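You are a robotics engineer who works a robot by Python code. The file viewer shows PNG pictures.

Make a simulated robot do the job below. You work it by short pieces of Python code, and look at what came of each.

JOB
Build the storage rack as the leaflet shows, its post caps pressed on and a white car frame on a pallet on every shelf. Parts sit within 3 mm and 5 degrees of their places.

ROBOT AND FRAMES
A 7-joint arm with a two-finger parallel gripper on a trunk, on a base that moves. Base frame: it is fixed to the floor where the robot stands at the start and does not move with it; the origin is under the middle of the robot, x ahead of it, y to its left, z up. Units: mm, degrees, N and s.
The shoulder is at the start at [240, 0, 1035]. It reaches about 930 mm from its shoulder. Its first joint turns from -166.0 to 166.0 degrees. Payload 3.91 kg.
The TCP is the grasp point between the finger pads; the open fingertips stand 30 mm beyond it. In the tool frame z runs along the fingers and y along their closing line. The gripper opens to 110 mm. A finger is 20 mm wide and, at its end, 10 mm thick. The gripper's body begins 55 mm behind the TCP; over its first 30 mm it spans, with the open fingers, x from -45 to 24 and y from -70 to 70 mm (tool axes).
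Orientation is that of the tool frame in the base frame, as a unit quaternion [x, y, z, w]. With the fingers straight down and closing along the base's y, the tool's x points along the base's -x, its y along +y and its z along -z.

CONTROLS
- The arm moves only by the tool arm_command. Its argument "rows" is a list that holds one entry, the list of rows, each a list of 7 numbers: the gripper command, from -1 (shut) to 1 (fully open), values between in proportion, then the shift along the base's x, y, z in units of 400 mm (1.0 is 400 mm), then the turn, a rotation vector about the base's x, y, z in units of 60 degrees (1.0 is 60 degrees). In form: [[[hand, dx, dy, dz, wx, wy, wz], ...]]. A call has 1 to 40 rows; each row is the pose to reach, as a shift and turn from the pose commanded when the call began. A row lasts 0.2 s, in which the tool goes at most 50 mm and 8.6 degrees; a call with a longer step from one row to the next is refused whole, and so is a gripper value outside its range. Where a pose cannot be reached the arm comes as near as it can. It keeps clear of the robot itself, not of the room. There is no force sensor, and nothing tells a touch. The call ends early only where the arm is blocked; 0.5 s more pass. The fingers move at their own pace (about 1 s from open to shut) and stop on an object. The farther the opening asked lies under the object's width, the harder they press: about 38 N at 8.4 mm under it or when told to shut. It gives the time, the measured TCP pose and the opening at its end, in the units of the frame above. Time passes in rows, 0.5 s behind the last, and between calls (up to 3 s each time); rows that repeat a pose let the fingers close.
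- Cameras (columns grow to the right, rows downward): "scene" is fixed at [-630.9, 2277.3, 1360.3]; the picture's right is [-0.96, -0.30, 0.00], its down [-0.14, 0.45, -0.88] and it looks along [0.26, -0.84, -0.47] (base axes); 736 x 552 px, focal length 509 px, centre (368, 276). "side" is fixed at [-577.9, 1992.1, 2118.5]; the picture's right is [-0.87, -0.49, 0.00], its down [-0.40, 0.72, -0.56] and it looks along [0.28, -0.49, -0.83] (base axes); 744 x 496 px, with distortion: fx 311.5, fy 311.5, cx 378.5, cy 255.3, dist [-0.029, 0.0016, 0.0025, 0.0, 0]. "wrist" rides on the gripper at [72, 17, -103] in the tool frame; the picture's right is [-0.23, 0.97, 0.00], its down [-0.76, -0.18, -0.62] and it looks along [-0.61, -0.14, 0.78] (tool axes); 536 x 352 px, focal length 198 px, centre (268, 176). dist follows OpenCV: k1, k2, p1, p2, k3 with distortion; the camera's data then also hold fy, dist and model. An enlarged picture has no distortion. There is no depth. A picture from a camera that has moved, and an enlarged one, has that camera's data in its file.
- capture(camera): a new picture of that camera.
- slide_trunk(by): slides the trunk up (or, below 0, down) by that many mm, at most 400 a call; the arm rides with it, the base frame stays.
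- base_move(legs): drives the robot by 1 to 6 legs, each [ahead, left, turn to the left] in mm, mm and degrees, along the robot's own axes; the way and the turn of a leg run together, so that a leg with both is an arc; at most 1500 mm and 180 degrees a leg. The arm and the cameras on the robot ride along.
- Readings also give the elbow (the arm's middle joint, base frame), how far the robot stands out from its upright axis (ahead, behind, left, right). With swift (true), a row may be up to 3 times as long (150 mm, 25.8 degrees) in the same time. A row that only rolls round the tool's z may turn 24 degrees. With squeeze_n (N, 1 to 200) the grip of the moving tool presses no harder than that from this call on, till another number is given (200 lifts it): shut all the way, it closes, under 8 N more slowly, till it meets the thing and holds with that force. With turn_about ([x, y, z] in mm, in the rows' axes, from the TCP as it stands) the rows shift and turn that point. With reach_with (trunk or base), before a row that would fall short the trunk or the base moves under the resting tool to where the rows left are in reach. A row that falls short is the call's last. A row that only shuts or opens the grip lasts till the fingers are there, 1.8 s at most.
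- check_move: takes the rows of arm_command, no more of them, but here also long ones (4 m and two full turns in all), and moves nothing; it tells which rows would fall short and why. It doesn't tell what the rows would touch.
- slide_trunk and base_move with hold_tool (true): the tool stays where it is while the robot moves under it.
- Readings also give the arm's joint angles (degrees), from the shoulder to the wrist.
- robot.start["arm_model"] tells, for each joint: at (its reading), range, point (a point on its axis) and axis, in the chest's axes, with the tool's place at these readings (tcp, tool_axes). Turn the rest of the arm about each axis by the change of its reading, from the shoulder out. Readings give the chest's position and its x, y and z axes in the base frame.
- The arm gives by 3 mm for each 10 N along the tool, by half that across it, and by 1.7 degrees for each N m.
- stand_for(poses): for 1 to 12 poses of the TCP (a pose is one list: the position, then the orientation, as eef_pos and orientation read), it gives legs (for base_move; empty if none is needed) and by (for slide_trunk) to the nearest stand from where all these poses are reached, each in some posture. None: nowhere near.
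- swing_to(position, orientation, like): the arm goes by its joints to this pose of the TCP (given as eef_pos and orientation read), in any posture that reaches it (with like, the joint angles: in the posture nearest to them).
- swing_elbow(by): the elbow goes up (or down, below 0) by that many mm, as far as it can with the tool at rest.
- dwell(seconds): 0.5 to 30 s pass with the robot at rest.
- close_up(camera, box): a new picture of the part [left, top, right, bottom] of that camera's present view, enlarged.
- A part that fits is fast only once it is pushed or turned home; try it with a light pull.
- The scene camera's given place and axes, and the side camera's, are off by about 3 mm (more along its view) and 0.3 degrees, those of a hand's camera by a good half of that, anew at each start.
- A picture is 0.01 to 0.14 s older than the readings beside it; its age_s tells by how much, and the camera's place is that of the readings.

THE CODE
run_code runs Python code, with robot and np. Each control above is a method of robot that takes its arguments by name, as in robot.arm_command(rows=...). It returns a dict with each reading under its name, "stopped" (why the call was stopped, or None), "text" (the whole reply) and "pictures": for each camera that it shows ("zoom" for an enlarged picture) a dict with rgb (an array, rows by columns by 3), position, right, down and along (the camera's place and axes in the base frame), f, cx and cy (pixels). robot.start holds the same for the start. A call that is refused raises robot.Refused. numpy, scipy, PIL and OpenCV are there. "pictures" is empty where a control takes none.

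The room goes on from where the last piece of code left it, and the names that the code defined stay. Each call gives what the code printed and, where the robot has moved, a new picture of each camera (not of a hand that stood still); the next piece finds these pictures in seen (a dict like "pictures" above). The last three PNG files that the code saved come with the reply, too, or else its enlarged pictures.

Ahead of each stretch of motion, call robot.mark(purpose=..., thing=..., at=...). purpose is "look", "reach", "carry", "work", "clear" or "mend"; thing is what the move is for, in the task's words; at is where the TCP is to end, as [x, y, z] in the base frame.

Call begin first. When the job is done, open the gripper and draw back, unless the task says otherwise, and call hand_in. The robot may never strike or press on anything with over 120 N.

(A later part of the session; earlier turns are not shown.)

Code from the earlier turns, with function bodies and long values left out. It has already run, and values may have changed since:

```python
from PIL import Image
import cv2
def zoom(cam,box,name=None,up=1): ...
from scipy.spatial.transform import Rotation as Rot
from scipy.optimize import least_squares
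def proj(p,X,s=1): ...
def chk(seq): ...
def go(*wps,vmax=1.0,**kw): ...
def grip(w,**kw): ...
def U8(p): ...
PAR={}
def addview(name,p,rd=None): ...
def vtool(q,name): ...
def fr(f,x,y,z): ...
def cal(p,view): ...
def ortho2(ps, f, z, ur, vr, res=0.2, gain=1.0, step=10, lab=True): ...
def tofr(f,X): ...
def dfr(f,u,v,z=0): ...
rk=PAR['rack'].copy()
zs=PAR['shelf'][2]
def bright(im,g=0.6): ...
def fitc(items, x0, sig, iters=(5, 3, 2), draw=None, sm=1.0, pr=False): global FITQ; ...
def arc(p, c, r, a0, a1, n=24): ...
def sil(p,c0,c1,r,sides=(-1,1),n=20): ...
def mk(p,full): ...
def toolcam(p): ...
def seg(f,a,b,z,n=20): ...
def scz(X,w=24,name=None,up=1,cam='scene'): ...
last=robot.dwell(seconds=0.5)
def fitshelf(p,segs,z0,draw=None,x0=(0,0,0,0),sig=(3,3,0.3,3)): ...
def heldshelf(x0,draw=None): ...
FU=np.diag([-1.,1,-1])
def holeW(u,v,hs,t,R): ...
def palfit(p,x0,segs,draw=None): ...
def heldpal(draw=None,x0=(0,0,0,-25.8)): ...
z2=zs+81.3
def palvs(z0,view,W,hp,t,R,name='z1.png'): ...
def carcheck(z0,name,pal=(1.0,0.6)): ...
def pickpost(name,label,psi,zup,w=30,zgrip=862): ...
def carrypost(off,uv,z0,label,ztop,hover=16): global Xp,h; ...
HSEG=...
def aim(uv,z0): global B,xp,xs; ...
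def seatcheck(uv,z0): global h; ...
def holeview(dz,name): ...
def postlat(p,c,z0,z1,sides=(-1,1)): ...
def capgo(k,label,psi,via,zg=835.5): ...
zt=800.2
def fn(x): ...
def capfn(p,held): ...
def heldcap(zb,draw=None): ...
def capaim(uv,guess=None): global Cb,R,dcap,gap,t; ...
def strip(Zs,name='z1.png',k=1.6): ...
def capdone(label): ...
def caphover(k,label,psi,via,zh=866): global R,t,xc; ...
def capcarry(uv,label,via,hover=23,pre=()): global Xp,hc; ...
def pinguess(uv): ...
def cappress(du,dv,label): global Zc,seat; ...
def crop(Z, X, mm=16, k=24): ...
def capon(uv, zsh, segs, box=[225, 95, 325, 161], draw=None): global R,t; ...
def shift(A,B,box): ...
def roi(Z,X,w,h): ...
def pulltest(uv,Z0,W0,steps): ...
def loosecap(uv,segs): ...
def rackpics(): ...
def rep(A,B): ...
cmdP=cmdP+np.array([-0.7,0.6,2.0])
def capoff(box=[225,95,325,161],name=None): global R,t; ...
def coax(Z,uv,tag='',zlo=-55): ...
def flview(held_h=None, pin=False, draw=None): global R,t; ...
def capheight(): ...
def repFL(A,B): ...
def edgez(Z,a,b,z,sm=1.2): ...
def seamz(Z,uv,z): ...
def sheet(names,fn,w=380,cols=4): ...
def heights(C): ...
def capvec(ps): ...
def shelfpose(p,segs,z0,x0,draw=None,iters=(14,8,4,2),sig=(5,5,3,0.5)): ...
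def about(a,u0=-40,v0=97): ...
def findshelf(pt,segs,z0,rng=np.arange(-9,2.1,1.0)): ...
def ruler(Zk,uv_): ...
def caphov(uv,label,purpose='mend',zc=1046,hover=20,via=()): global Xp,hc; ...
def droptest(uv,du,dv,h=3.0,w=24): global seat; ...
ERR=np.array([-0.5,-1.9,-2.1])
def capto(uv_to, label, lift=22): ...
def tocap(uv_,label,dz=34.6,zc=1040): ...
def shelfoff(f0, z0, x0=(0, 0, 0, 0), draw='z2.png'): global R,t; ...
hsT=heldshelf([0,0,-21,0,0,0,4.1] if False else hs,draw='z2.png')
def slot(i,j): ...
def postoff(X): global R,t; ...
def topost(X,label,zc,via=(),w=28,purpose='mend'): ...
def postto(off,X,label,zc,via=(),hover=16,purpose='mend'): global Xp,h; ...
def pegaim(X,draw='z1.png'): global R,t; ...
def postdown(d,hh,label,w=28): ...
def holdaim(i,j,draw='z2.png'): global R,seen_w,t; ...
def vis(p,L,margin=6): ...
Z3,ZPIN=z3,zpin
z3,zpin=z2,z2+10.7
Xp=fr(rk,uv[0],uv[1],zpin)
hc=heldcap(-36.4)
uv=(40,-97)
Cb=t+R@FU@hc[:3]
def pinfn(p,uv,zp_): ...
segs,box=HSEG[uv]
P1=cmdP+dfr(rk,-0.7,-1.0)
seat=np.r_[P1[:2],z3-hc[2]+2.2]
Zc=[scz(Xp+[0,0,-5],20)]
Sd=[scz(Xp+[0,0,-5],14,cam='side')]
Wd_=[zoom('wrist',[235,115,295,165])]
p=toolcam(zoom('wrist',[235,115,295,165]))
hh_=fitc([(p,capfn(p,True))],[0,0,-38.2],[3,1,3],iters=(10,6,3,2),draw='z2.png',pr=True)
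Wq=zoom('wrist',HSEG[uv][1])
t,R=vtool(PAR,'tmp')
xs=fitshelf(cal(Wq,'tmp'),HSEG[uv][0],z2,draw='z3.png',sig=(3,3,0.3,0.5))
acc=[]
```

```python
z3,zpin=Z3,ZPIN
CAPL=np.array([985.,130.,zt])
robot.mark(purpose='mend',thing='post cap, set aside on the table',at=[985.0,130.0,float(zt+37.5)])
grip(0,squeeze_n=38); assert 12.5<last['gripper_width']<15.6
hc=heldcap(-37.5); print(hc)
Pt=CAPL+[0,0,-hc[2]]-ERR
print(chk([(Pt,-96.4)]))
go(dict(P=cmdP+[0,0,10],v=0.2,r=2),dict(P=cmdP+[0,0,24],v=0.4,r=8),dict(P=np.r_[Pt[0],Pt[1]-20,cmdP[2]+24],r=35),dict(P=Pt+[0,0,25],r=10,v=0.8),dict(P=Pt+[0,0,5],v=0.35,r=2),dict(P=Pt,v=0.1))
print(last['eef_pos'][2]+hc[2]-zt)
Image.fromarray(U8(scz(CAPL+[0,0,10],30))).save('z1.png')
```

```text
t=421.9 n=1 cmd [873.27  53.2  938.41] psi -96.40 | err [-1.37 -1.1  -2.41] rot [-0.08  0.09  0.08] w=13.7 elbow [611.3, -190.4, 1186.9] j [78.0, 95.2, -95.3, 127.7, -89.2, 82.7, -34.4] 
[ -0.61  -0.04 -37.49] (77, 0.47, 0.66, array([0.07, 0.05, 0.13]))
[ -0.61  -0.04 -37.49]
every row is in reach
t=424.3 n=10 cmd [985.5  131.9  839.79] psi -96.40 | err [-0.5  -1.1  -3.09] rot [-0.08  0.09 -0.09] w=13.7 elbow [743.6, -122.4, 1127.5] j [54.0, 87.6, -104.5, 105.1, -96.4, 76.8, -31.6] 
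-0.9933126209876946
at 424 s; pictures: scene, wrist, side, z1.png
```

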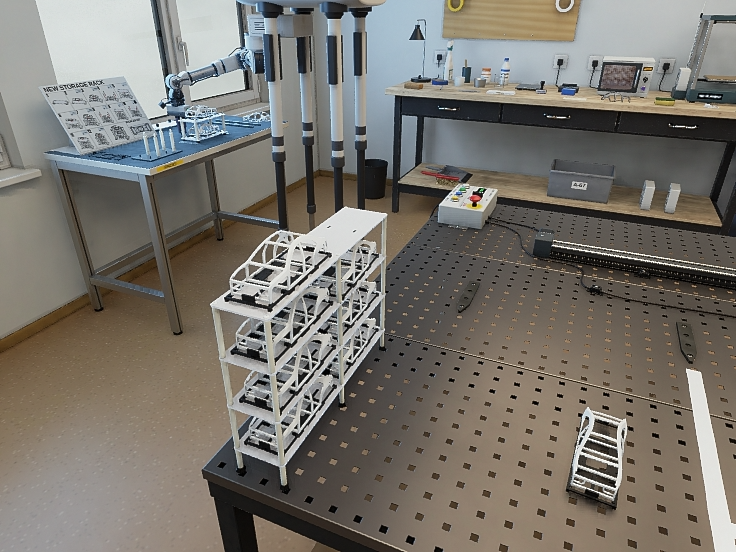

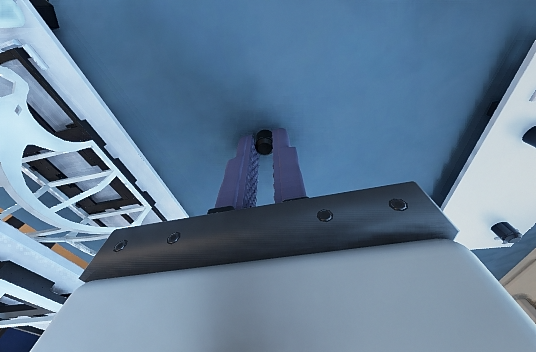

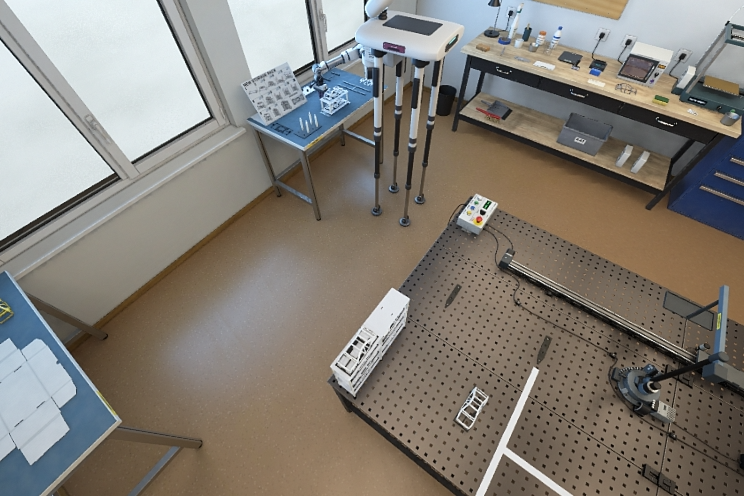

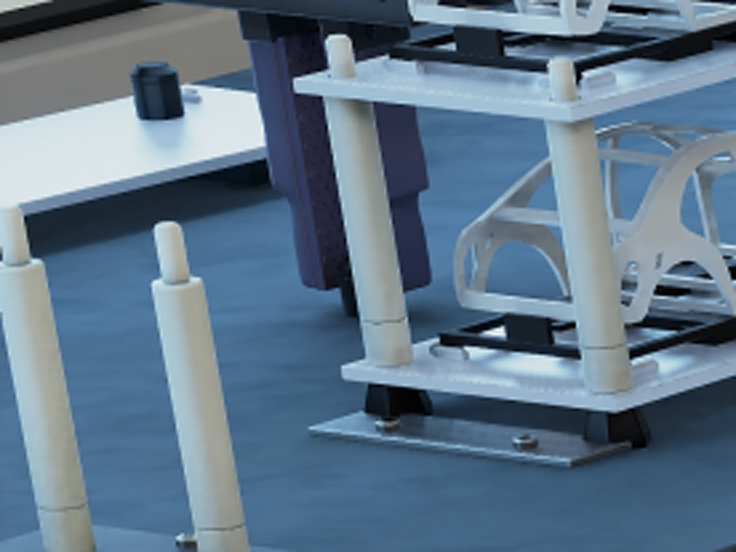

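```python
robot.mark(purpose='clear',thing='post cap',at=[985.0,130.0,1000.0]); grip(28)
Pg=fr(rk,0,31,z2+21)-ERR
robot.mark(purpose='mend',thing='middle shelf',at=list(map(float,Pg+ERR)))
go(dict(P=cmdP+[0,0,25],v=0.4,r=5),dict(P=np.r_[cmdP[:2],1008],w=60,r=25),dict(P=np.r_[Pg[:2],1008],w=110,r=15),dict(P=Pg+[0,0,18],v=0.5,r=2),dict(P=Pg+[0,0,14],v=0.1))
fM,zM,oM=shelfoff(rk,z2)
```

```text
t=425.1 n=1 cmd [985.5  131.9  839.79] psi -96.40 | err [-0.5  -1.   -3.09] rot [-0.08  0.09  0.08] w=27.6 elbow [743.6, -122.4, 1127.5] j [54.0, 87.6, -104.5, 105.1, -96.4, 76.8, -31.6] 
t=428.0 n=12 cmd [848.63 185.89 933.71] psi -96.40 | err [-0.33 -0.79 -2.81] rot [-0.08  0.09  0.08] w=108.1 elbow [711.9, -146.1, 1191.4] j [60.2, 95.7, -96.3, 134.0, -90.2, 81.6, -10.4] 
[ 0.67 -0.62  0.01 -0.36] (60, 0.18, 1.0, array([0.21, 0.07, 0.15, 0.19]))
tcp on shelf [-0.14 32.05] height 34.800500101814826 yaw 0.011659719033971783
at 428 s; pictures: scene, wrist, side, z2.png
```

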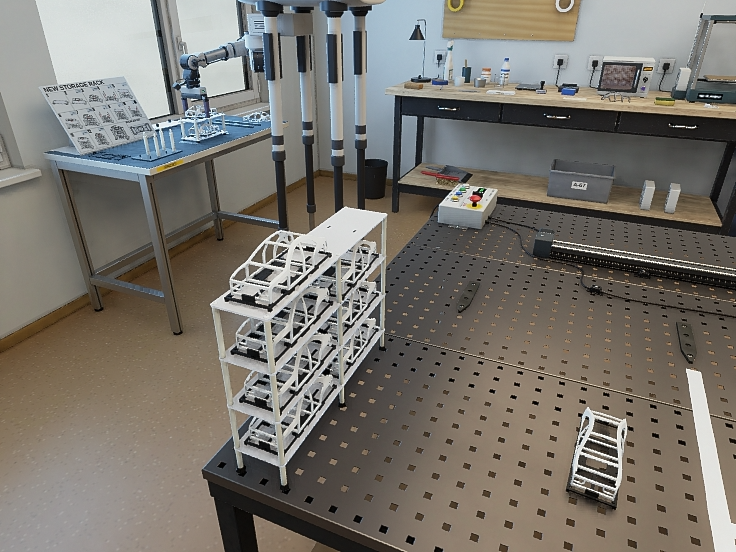

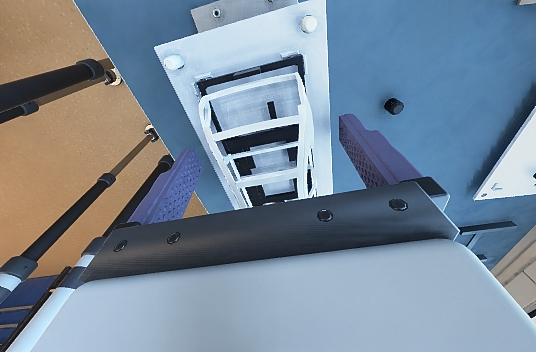

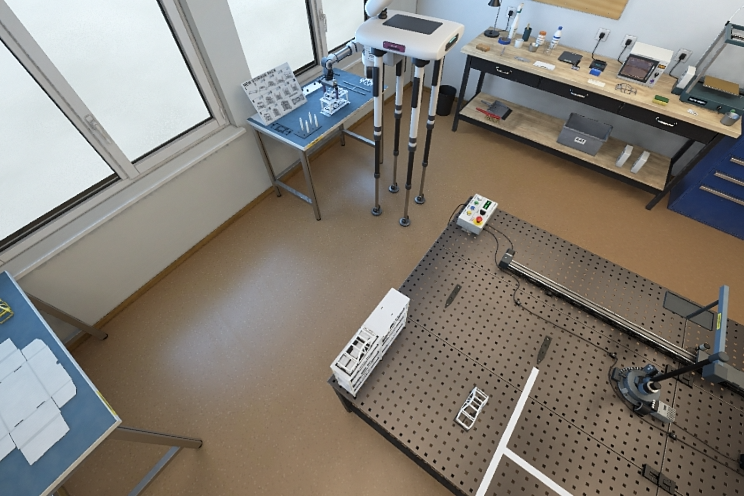

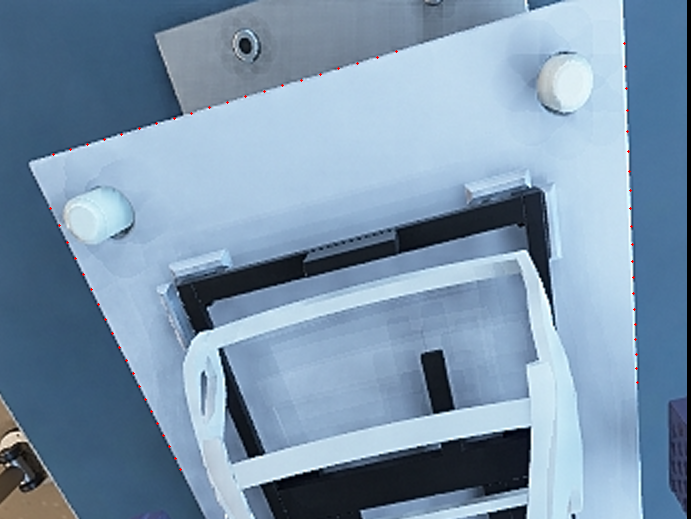

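```python
PM=cmdP+dfr(rk,0.1,-0.5,-13.8)
go(dict(P=PM,v=0.15))
grip(0,squeeze_n=38); assert 96<last['gripper_width']<101
fM,zM,oM=shelfoff(rk,z2); rdM=dict(last); print(t)
Cm0=dict(l=scz(fr(rk,0,107,860),36),r=scz(fr(rk,-40,-60,860),36))
robot.mark(purpose='mend',thing='middle shelf, lifted off the posts',at=[float(PM[0]),float(PM[1]),float(PM[2]+20)])
go(dict(P=PM+[0,0,15],v=0.1,r=2),dict(P=PM+[0,0,21],v=0.12))
Cm1=dict(l=scz(fr(rk,0,107,860),36),r=scz(fr(rk,-40,-60,860),36))
Image.fromarray(np.hstack([U8(Cm0['l']),U8(Cm1['l'])])).save('z1.png'); Image.fromarray(np.hstack([U8(Cm0['r']),U8(Cm1['r'])])).save('z2.png')
print(hsT); hsM=heldshelf(hsT,draw='z3.png')
```

```text
t=428.9 n=2 cmd [848.68 185.38 919.91] psi -96.40 | err [-0.08 -2.38 -0.91] rot [-0.08  0.09  0.08] w=108.1 elbow [711.7, -147.5, 1183.0] j [60.2, 94.9, -98.3, 133.9, -92.2, 80.7, -10.4] 
t=430.2 n=1 cmd [848.68 185.38 919.91] psi -96.40 | err [ 0.02 -2.38 -1.11] rot [-0.08  0.09  0.08] w=99.1 elbow [711.7, -147.5, 1183.0] j [60.2, 94.9, -98.3, 133.9, -92.3, 80.7, -10.3] 
[ 0.28 -0.48  0.1   0.72] (60, 0.14, 1.0, array([0.19, 0.06, 0.13, 0.15]))
tcp on shelf [ 0.06 30.75] height 21.28983316176014 yaw 0.09203922739521886
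[848.35 183.23 918.62]
t=431.5 n=5 cmd [848.68 185.38 940.91] psi -96.40 | err [-1.68 -2.78 -1.61] rot [-0.09 -0.08  0.24] w=99.1 elbow [708.2, -146.6, 1192.5] j [60.7, 96.4, -95.2, 134.3, -89.1, 81.9, -10.7] 
[ 30.81   0.21 -22.45  90.33   0.14   0.05   4.  ]
[ 30.67   0.03 -21.13  90.08  -0.32   0.06   3.88] (90, 0.32, 0.88, array([0.04, 0.09, 0.48, 0.05, 0.33, 0.1 , 0.04]))
at 432 s; pictures: scene, wrist, side, z1.png, z2.png, z3.png
```

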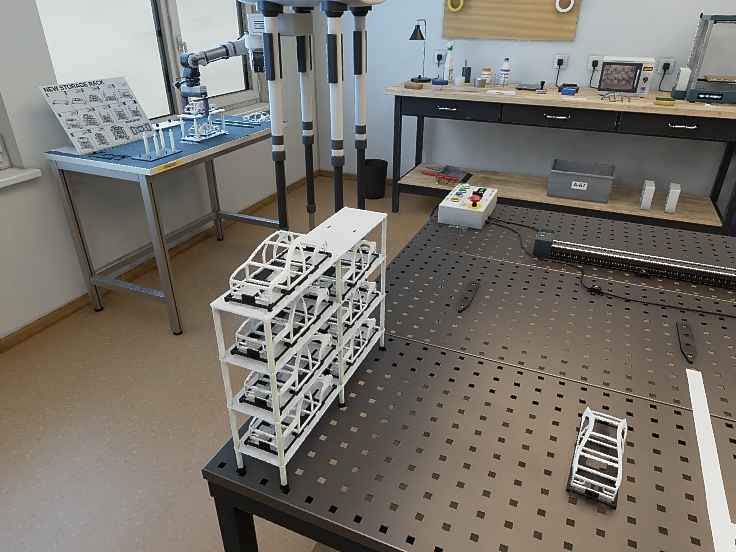

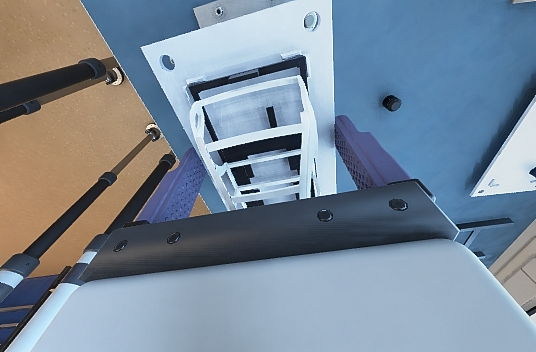

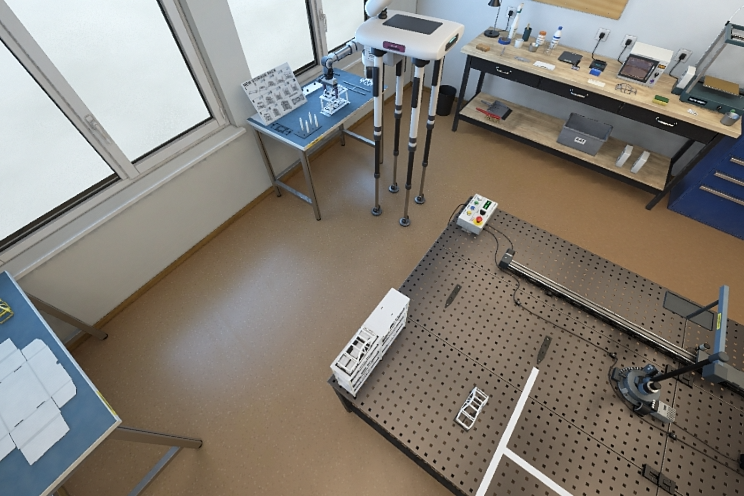

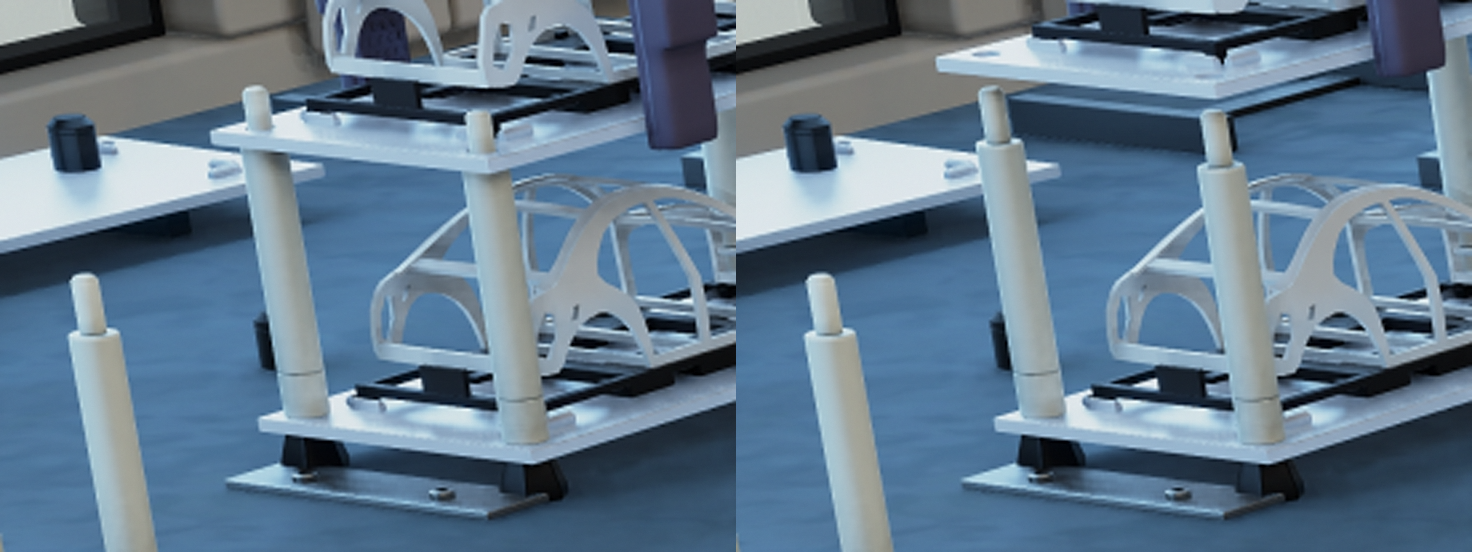

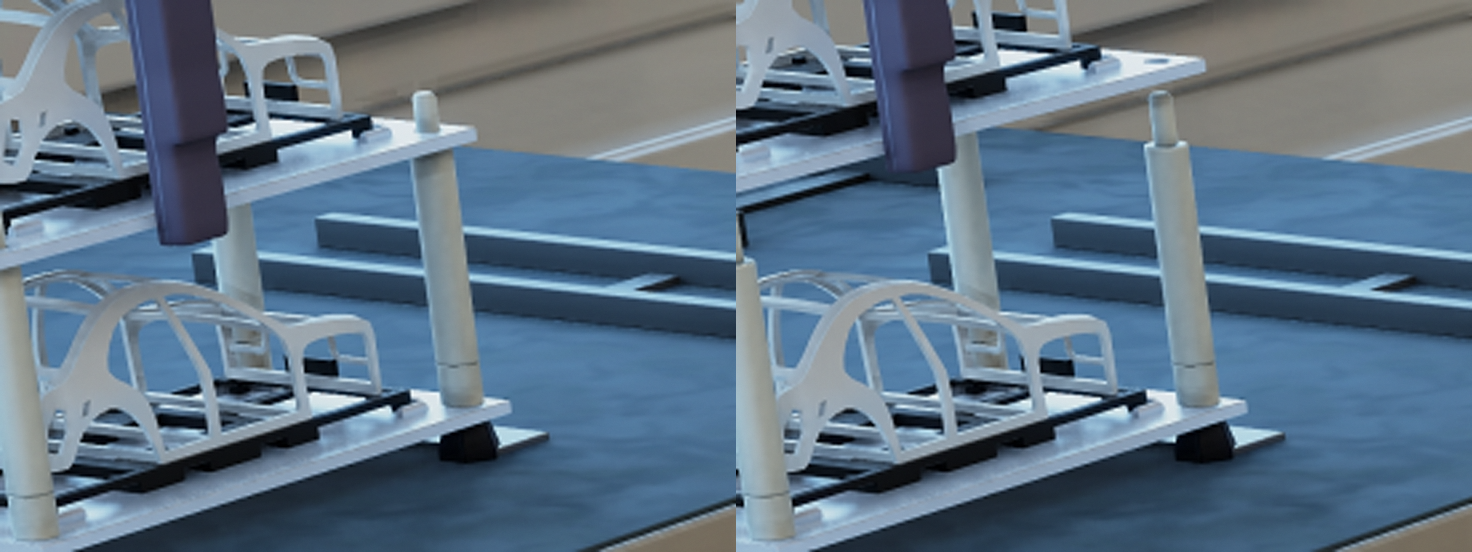

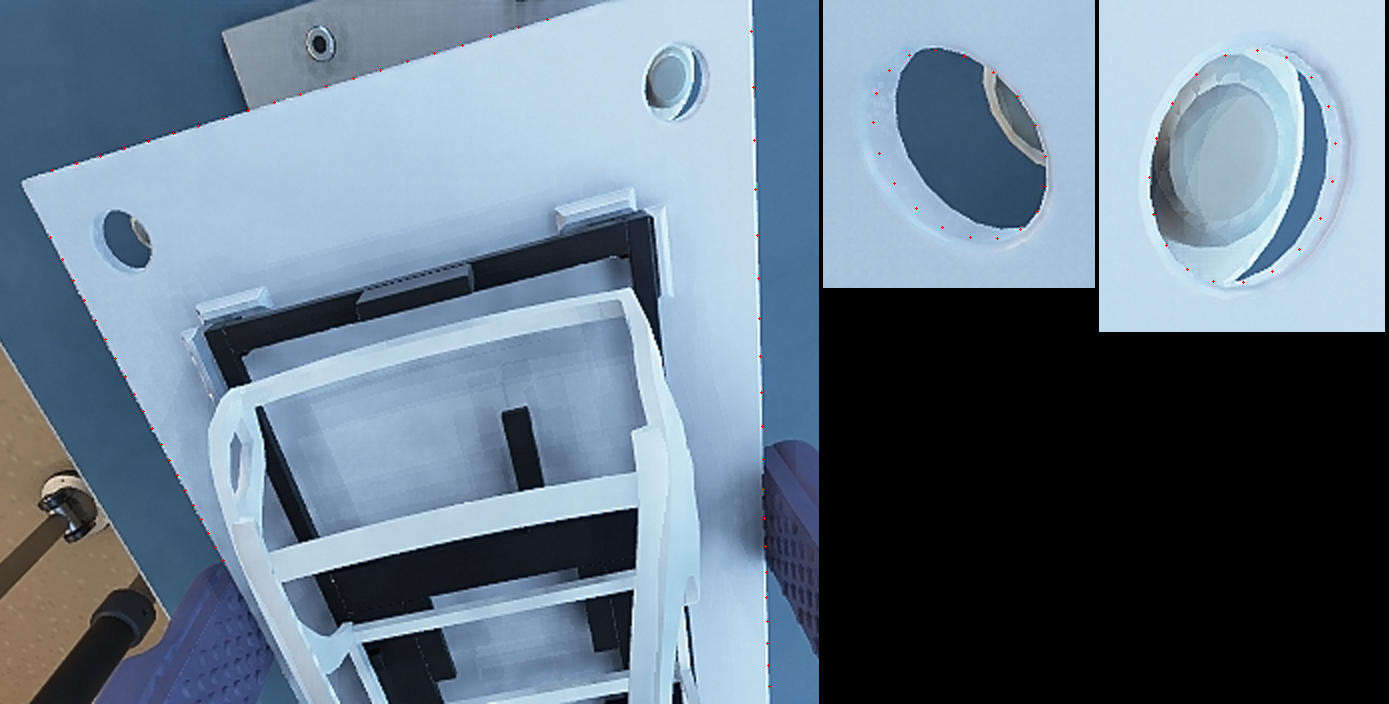

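```python
WrefM=dict(a=zoom('wrist',[130,28,220,87]),b=zoom('wrist',[260,0,350,59])); rdRef=dict(last)
fH=np.array([900,-168,-6.4])
ims=[]
for cam,w in(('side',70),('scene',110)):
    Zq=scz(np.array([880,-190,811.]),w,cam=cam); im=bright(U8(Zq),0.8).copy()
    for a,b in [((-107,-50),(107,-50)),((-107,50),(107,50)),((-107,-50),(-107,50)),((107,-50),(107,50))]:
        q=proj(Zq,seg(fH,a,b,811,30))
        for u,v in q: cv2.circle(im,(int(u),int(v)),1,(255,0,0),-1)
    for sg in(-1,1):
        for a,b in [((-41,55*sg),(-21,55*sg)),((-41,65*sg),(-21,65*sg))]:
            for u,v in proj(Zq,seg(fH,a,b,806,10)): cv2.circle(im,(int(u),int(v)),1,(0,255,0),-1)
    ims.append(im)
Image.fromarray(ims[0]).save('z1.png'); Image.fromarray(ims[1]).save('z2.png')
PH=fr(fH,-30.7,0,815+21.1); print(PH)
print(chk([(np.array([850,150,975.]),-96.4),(np.array([860,-60,975.]),-40),(PH+[0,0,60],-6.4),(PH,-6.4)]))
```

```text
[ 869.49 -164.58  836.1 ]
every row is in reach
at 432 s; pictures: scene, wrist, side, z1.png, z2.png
```

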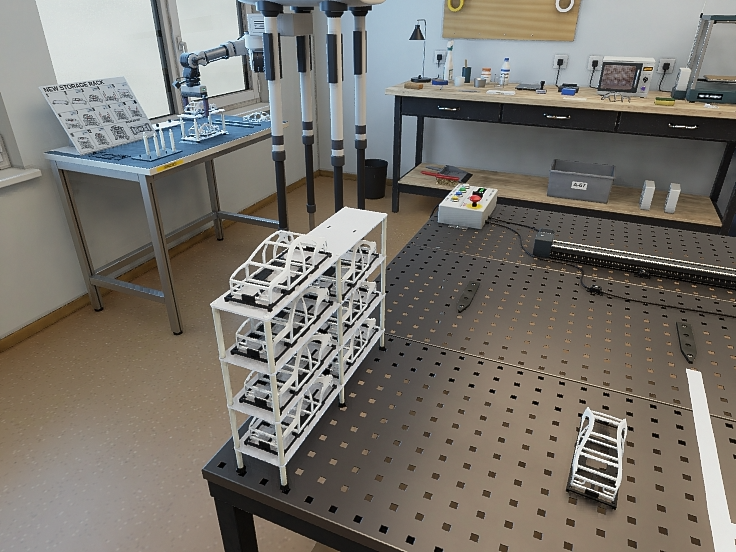

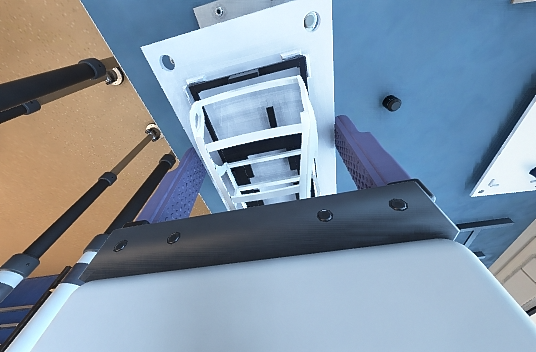

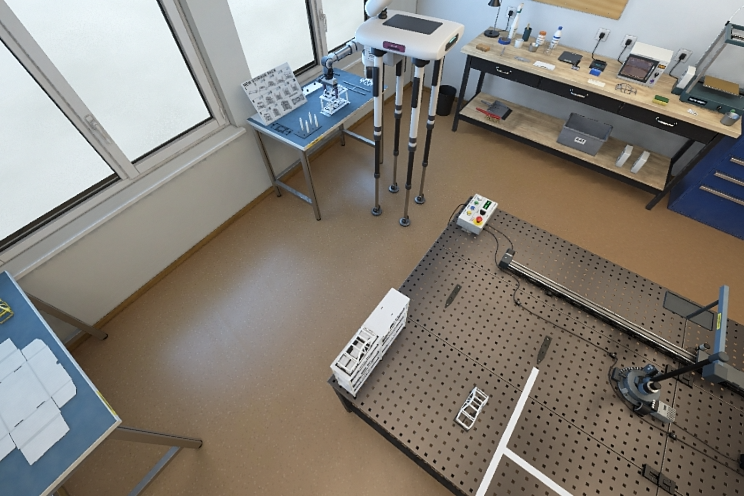

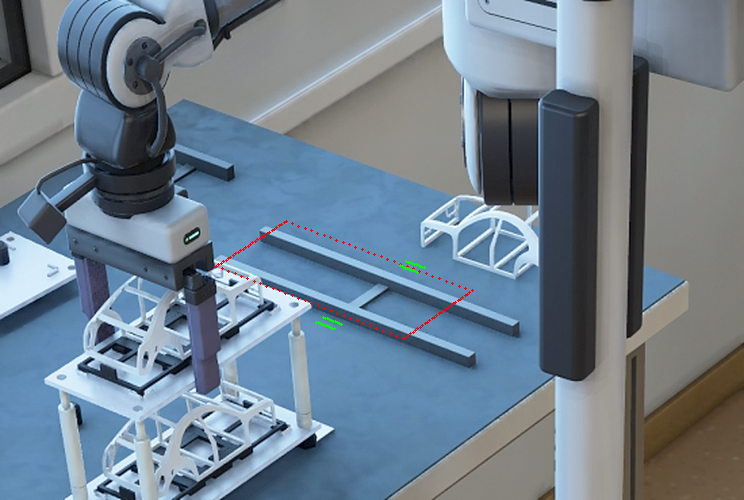

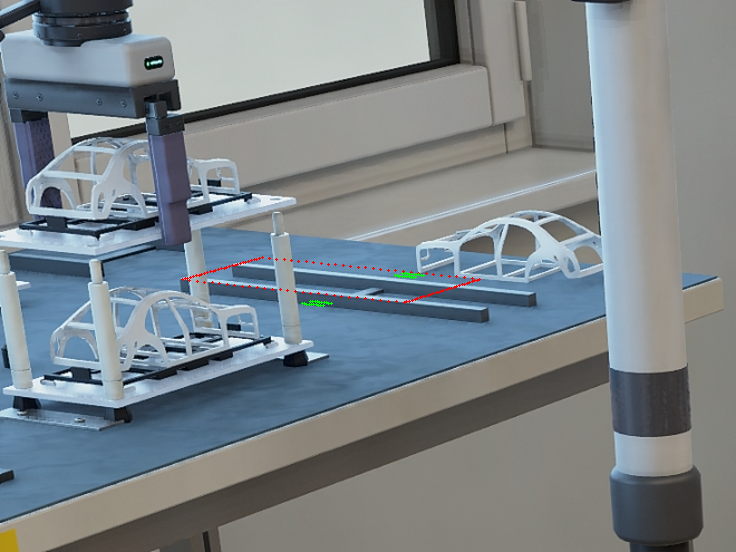

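```python
Zq=scz(np.array([860,-170,811.]),45,cam='side'); Zq2=scz(np.array([860,-170,811.]),80)
o=ortho2([Zq],fH,811,(-200,130),(-130,80),0.3); o2=ortho2([Zq2],fH,811,(-200,130),(-130,80),0.3)
Image.fromarray(np.hstack([o,o2])).save('z1.png')
```

```text
at 432 s; pictures: z1.png
```

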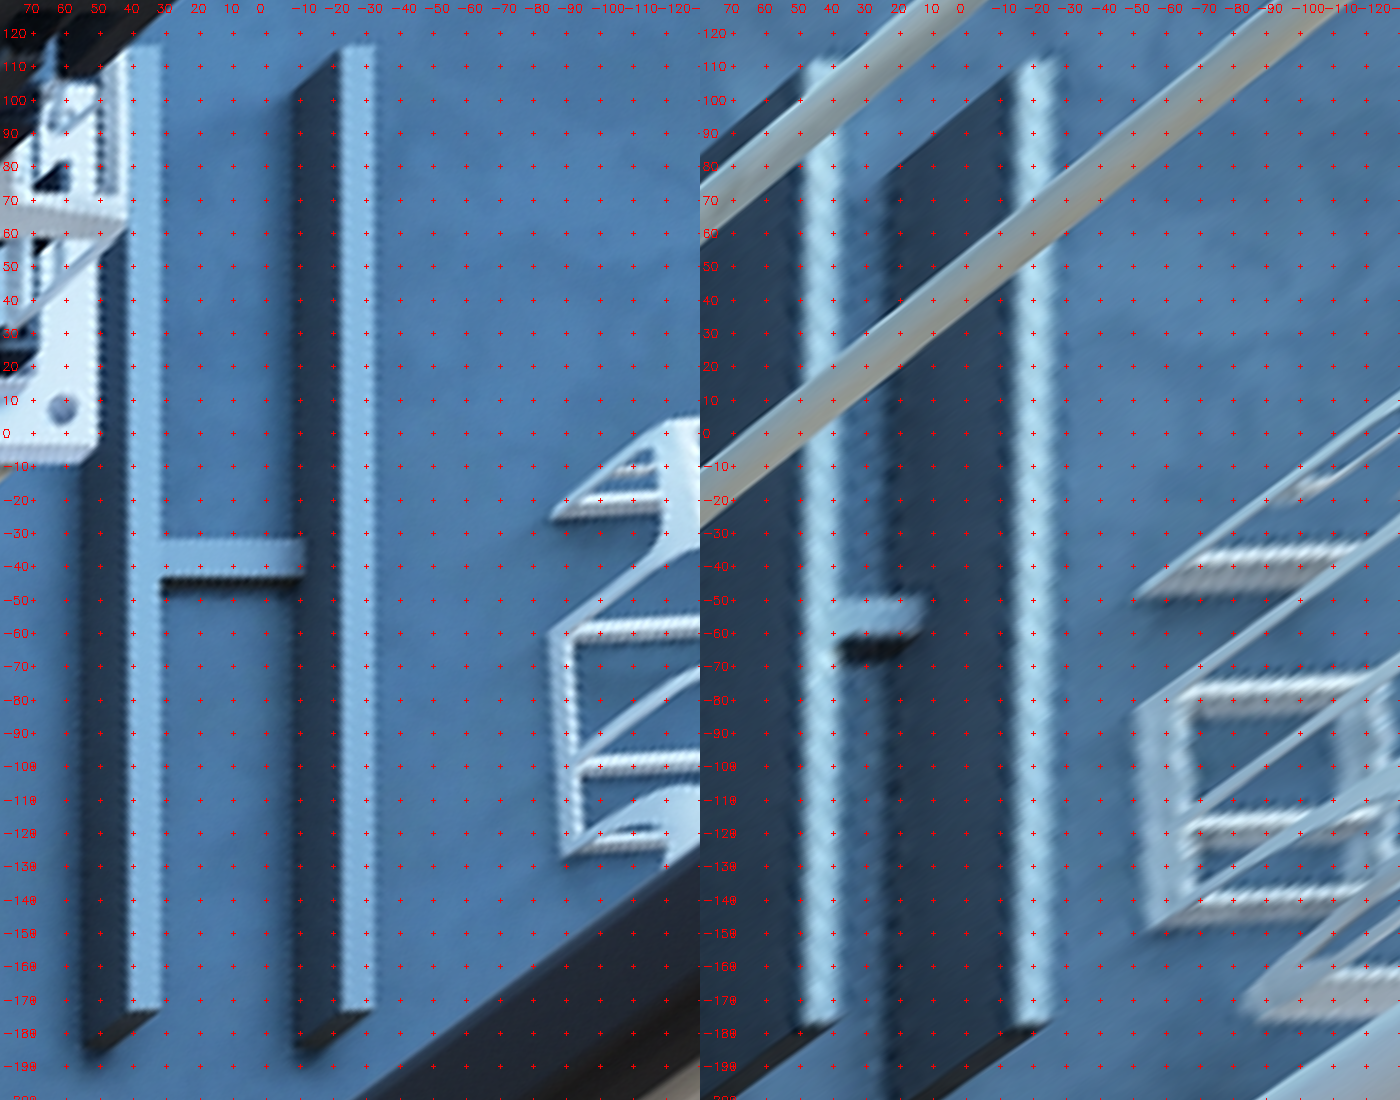

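```python
PH=fr(fH,-30.7,1.5,813.5+21.1)-ERR
robot.mark(purpose='mend',thing='middle shelf, set aside on its stand',at=list(map(float,PH+ERR)))
go(dict(P=cmdP+[0,0,22],v=0.35,r=12),dict(P=np.array([858,10,965.]),psi=-70,v=0.6,r=50),dict(P=np.r_[PH[0],PH[1]+15,935],psi=-6.4,v=0.6,r=25),dict(P=PH+[0,0,30],v=0.5,r=8),dict(P=PH+[0,0,8],v=0.25))
hs_=heldshelf(hsM)
Zq=scz(fr(fH,-100,45,812),24); Image.fromarray(bright(U8(Zq),0.8)).save('z1.png')
Image.fromarray(U8(scz(np.array([880,-170,830.]),60,cam='side'))).save('z2.png')
```

```text
t=437.0 n=25 cmd [ 870.16 -161.19  844.7 ] psi -6.40 | err [-0.66 -1.31 -1.9 ] rot [-0.01 -0.11  0.33] w=0.2 elbow [520.1, -209.9, 1122.4] j [93.0, 85.8, -103.1, 105.7, -97.7, 78.5, -160.3] 
[ 30.02  -0.41 -21.52  89.51  -0.19   0.06   3.88] (6, 0.38, 1.0, array([0.16, 0.46, 1.91, 0.25, 1.05, 0.1 , 0.05]))
at 437 s; pictures: scene, wrist, side, z1.png, z2.png
```

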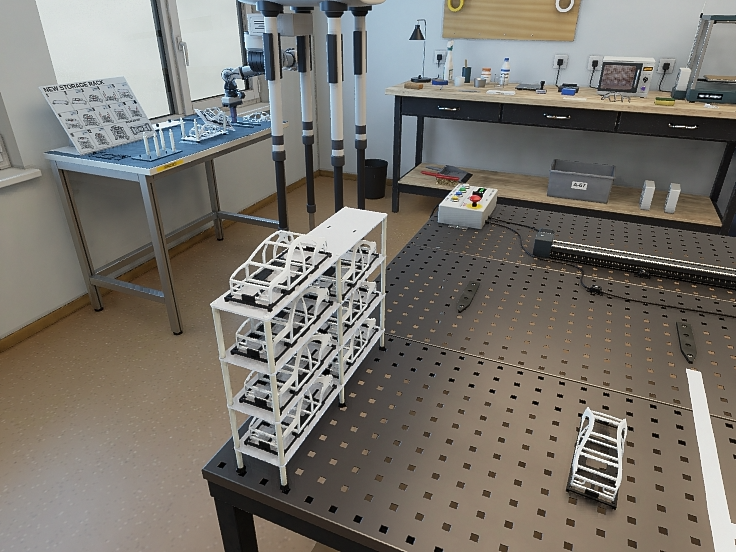

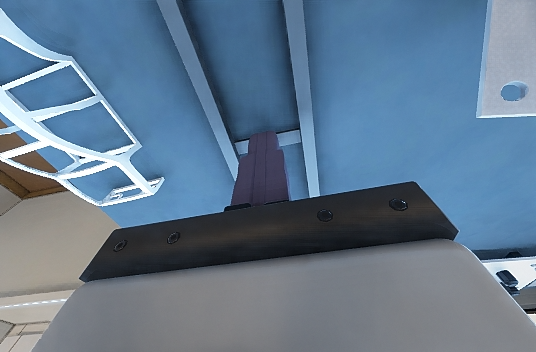

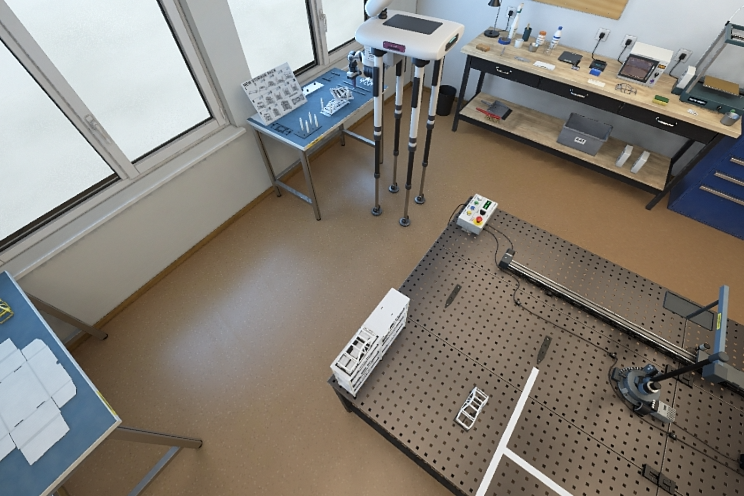

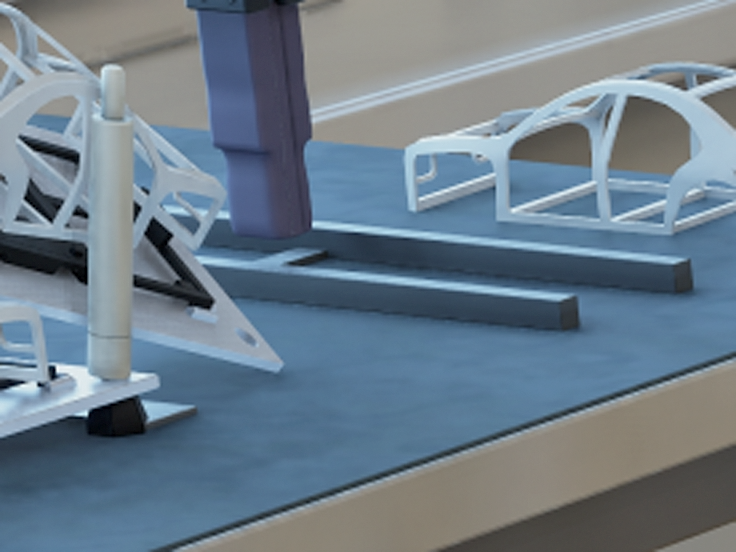

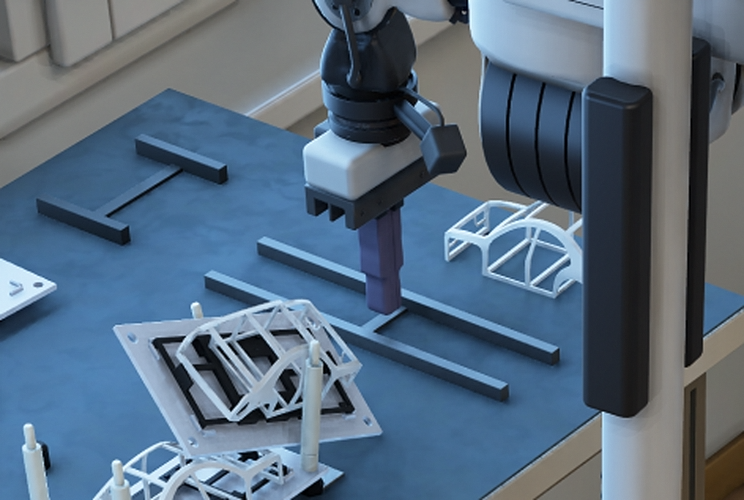

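```python
Xm=np.array([860,70,850.])
A=scz(Xm,50,cam='side'); B_=scz(Xm,64)
Image.fromarray(cv2.resize(bright(U8(A),0.85),None,fx=1.8,fy=1.8,interpolation=cv2.INTER_CUBIC)).save('z1.png'); Image.fromarray(cv2.resize(bright(U8(B_),0.85),None,fx=1.8,fy=1.8,interpolation=cv2.INTER_CUBIC)).save('z2.png')
Image.fromarray(cv2.resize(np.asarray(robot.capture(camera='wrist')['pictures']['wrist']['rgb']).astype(np.uint8),None,fx=2,fy=2)).save('z3.png')
```

```text
at 437 s; pictures: z1.png, z2.png, z3.png
```

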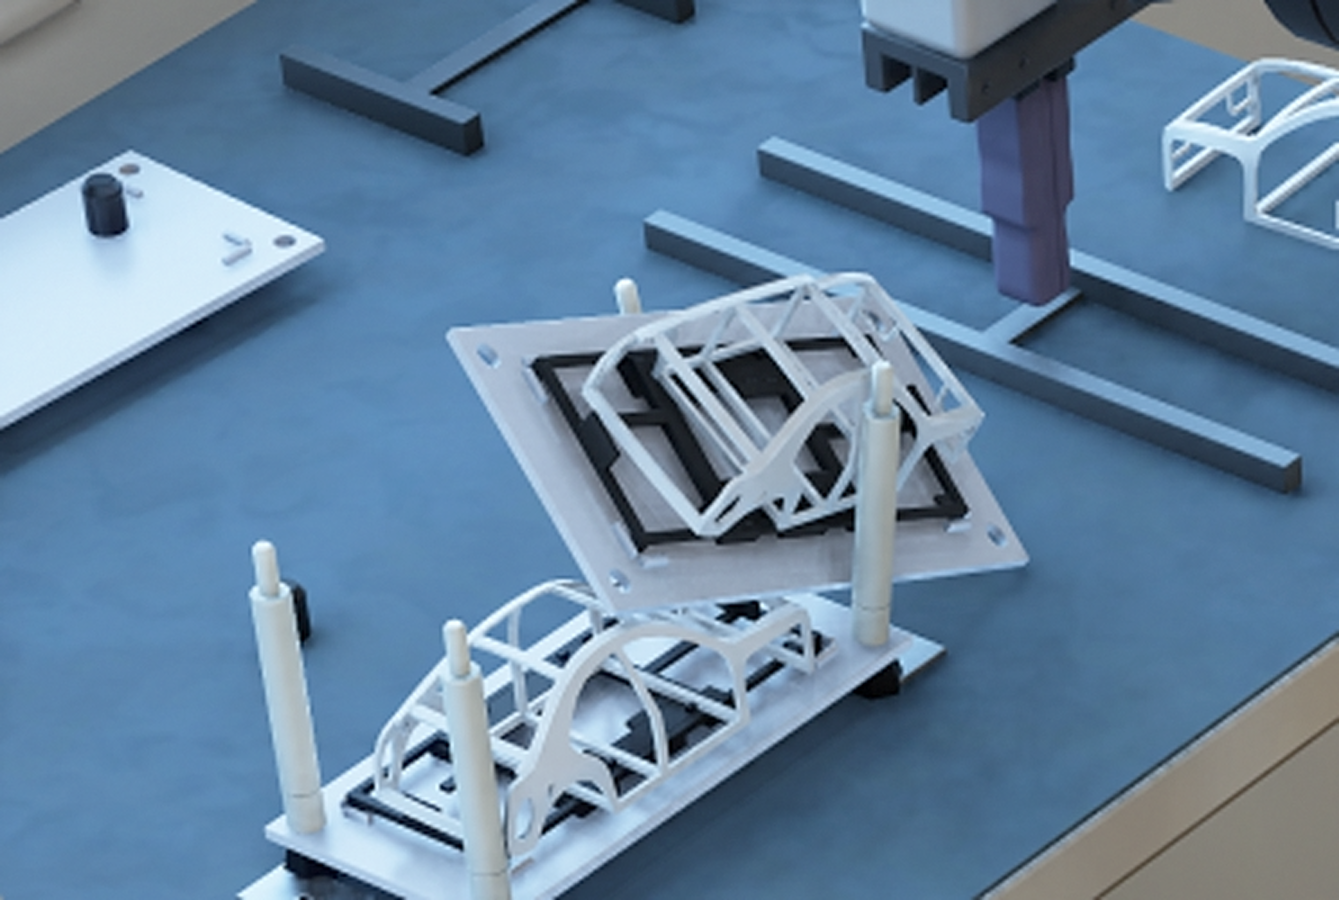

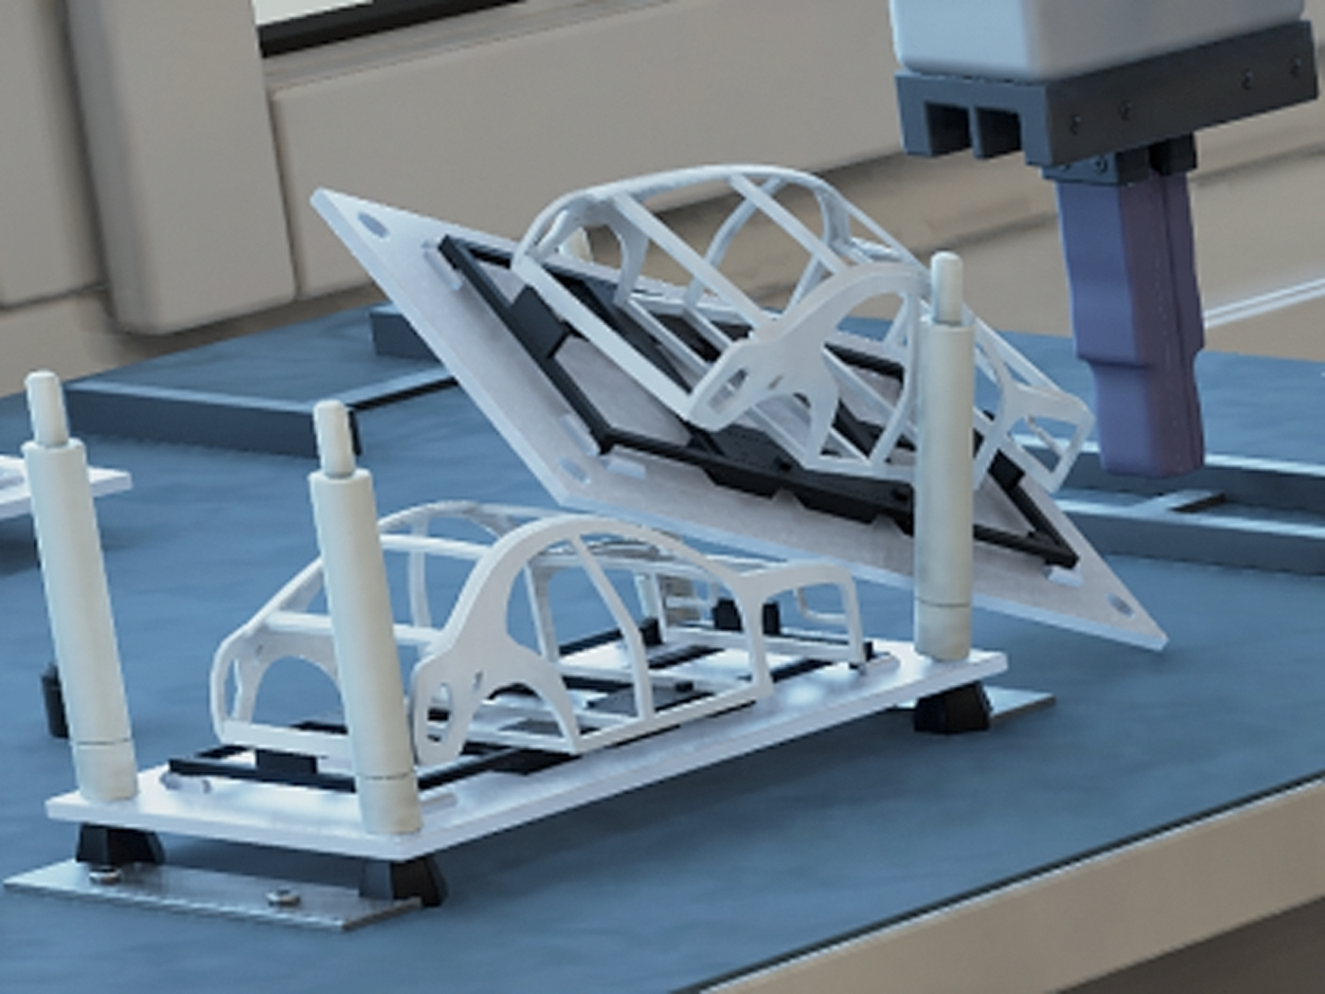

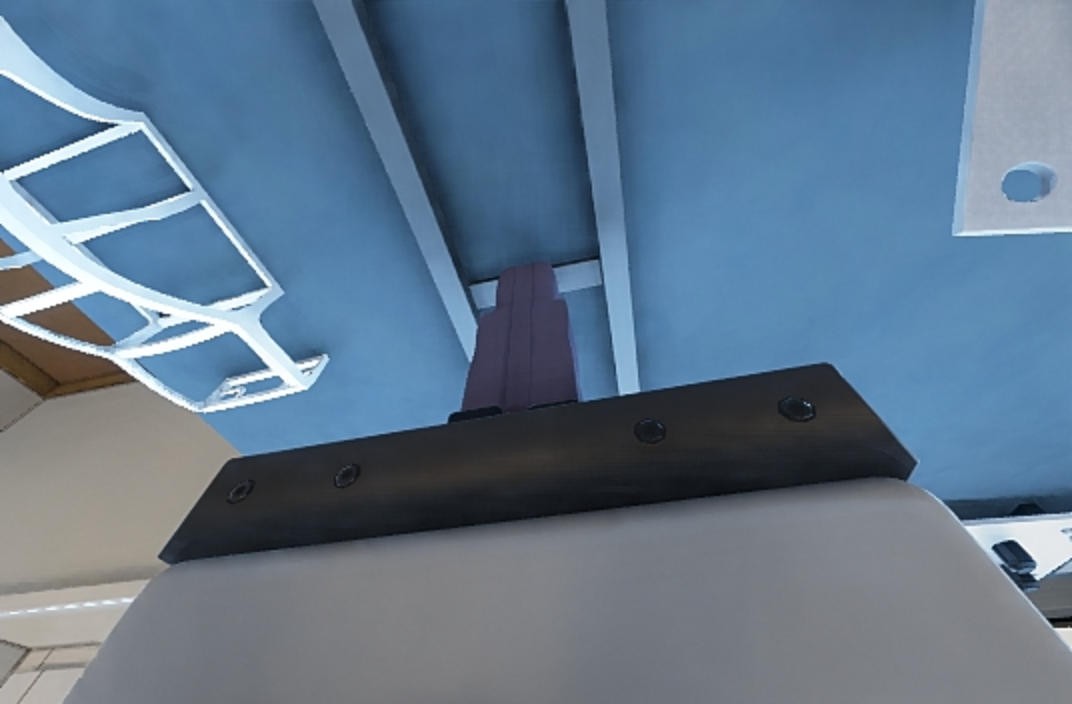

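```python
def S6(x,P): return x[:3]+Rot.from_rotvec(x[3:6],degrees=True).apply(np.asarray(P,float))
obsA=[((50,107.1,0),(447,330)),((-50,107.1,0),(612,611)),((-50,-107.1,0),(1028,560)),((40,97,0),(487,354)),((-40,97,0),(617,580)),((-40,-97,0),(995,534))]
obsB=[((50,107.1,0),(320,187)),((-50,107.1,0),(567,497)),((-50,-107.1,0),(1168,636)),((40,97,0),(372,224)),((-40,97,0),(573,470)),((-40,-97,0),(1121,607))]
Wf=zoom('wrist',[455,50,536,130]); addview('fall',Wf,last); pw=cal(Wf,'fall'); Image.fromarray(U8(Wf)).save('z3.png')
def res(x):
    r=[]
    for p,ob_ in((A,obsA),(B_,obsB)):
        for P,q in ob_: r+=list(proj(p,S6(x,P),1.8)-np.array(q))
    return np.array(r)
s=least_squares(res,[860,50,860,20,-30,10]); x6=s.x; print(x6,np.round(s.fun,1))
for nm,P in dict(BL=(50,107.1,0),FL=(-50,107.1,0),FR=(-50,-107.1,0),BR=(50,-107.1,0)).items(): print(nm,S6(x6,P),tofr(rk,S6(x6,P)))
print('normal',Rot.from_rotvec(x6[3:],degrees=True).as_matrix())
```

```text
[839.31  57.46 866.45  15.98 -38.85 -13.72] [ 3.4 -2.2  1.9  0.9  1.3 -0.9  1.2  0.4  1.5  1.1  0.7  0.8 -3.8 -0.5 -0.7 -2.1  0.9  3.1  0.3  1.5 -1.2  1.3 -2.2 -3.1]
BL [890.55 142.36 930.76] [ 46.8   -5.64 930.76]
FL [815.15 172.99 872.67] [-31.55  16.4  872.67]
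FR [788.06 -27.44 802.13] [ -36.12 -185.8   802.13]
BR [863.47 -58.07 860.22] [  42.23 -207.84  860.22]
normal [[ 0.75  0.13 -0.64]
 [-0.31  0.94 -0.17]
 [ 0.58  0.33  0.74]]
at 437 s; pictures: z3.png
```

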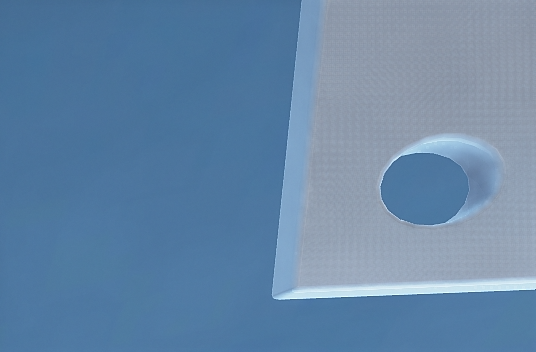

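```python
def L6(x,a,b,n=20): return S6(x,np.linspace(a,b,n))
def C6_(x,u,v,z,r=4,a0=0,a1=360,n=20):
    a=np.radians(np.linspace(a0,a1,n)); return S6(x,np.stack([u+r*np.cos(a),v+r*np.sin(a),0*a+z],1))
def res(x):
    r=[]
    for p,ob_ in((A,obsA),(B_,obsB)):
        for P,q in ob_: r+=list(proj(p,S6(x,P),1.8)-np.array(q))
    r+=list((proj(pw,S6(x,(50,-107.1,-4)))-[273,298])/3); r+=list((proj(pw,S6(x,(40,-97,0)))-[441,179])/3); r+=list((proj(pw,S6(x,(50,-107.1,0)))-[294,294])/3)
    return np.array(r)
s=least_squares(res,x6); x6=s.x; print(x6,np.round(s.fun,1))
A2_=scz(Xm,34,cam='side'); B2_=scz(Xm,56)
def shelfitems(A2_,B2_,pw=None):
    it=[(A2_,lambda x:[L6(x,(48,107.1,-4),(-30,107.1,-4)),L6(x,(50,105,0),(50,45,0)),L6(x,(-50,-40,-4),(-50,-105,-4)),L6(x,(-48,-107.1,0),(-15,-107.1,0))]),
    (B2_,lambda x:[L6(x,(48,107.1,-4),(-45,107.1,-4)),L6(x,(50,105,0),(50,50,0)),L6(x,(-50,-40,-4),(-50,-105,-4)),L6(x,(-48,-107.1,0),(-15,-107.1,0))])]
    if pw is not None: it.append((pw,lambda x:[L6(x,(48,-107.1,-4),(25,-107.1,-4)),L6(x,(50,-105,0),(50,-92,0))]))
    return it
x6=fitc(shelfitems(A2_,B2_,pw),x6,[2,2,2,1,1,1],iters=(6,4,2),draw='z1.png',pr=True)
for nm,P in dict(BL=(50,107.1,0),FL=(-50,107.1,0),FR=(-50,-107.1,-4),BR=(50,-107.1,0)).items(): print(nm,S6(x6,P),tofr(rk,S6(x6,P)))
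Rs=Rot.from_rotvec(x6[3:],degrees=True); print(Rs.as_matrix())
def toS(X): return Rs.inv().apply(np.asarray(X)-x6[:3])
for nm,uv_ in dict(BR=(40,-97),FR=(-40,-97)).items():
    for z in (907.3,892.6,870,850,840,830): print(nm,z,toS(fr(rk,*uv_,z)))
print('car1 roof',[toS(fr(rk,u,v,zs+60)) for u in(-25,25) for v in(-15,10,35)])
```

```text
[838.52  58.61 866.92  15.95 -38.93 -13.7 ] [ 3.4 -1.4  1.8  2.2  1.2 -0.2  1.1  1.3  1.4  2.3  0.6  1.5 -3.9 -1.6 -0.8 -2.4  0.9  2.2  0.3  0.4 -1.3  0.9 -2.2 -4.  -1.3  0.7  0.2  0.3 -0.4 -1.1]
[838.17  59.09 867.13  16.3  -38.39 -13.5 ] (200, 0.52, 0.66, array([0.09, 0.1 , 0.08, 0.07, 0.14, 0.06]))
BL [889.29 144.03 931.5 ] [ 45.35  -4.12 931.5 ]
FL [813.31 174.44 874.04] [-33.55  17.63 874.04]
FR [789.62 -25.11 799.77] [ -34.83 -183.32  799.77]
BR [863.04 -56.25 860.22] [  41.61 -206.07  860.22]
[[ 0.76  0.12 -0.64]
 [-0.3   0.94 -0.18]
 [ 0.57  0.33  0.75]]
BR 907.3 [52.07 11.38  8.65]
BR 892.6 [43.62  6.49 -2.34]
BR 870 [ 30.63  -1.03 -19.24]
BR 850 [ 19.14  -7.69 -34.2 ]
BR 840 [ 13.39 -11.02 -41.67]
BR 830 [  7.65 -14.34 -49.15]
FR 907.3 [-11.05   9.98  57.78]
FR 892.6 [-19.5    5.09  46.79]
FR 870 [-32.49  -2.43  29.89]
FR 850 [-43.98  -9.09  14.94]
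FR 840 [-49.73 -12.42   7.46]
FR 830 [-55.47 -15.74  -0.02]
car1 roof [array([-35.43,  76.91,   3.94]), array([-40.87, 100.48,  -2.37]), array([-46.31, 124.05,  -8.69]), array([  4.02,  77.78, -26.77]), array([ -1.42, 101.35, -33.08]), array([ -6.86, 124.93, -39.39])]
at 437 s; pictures: none, as the robot has not moved
```

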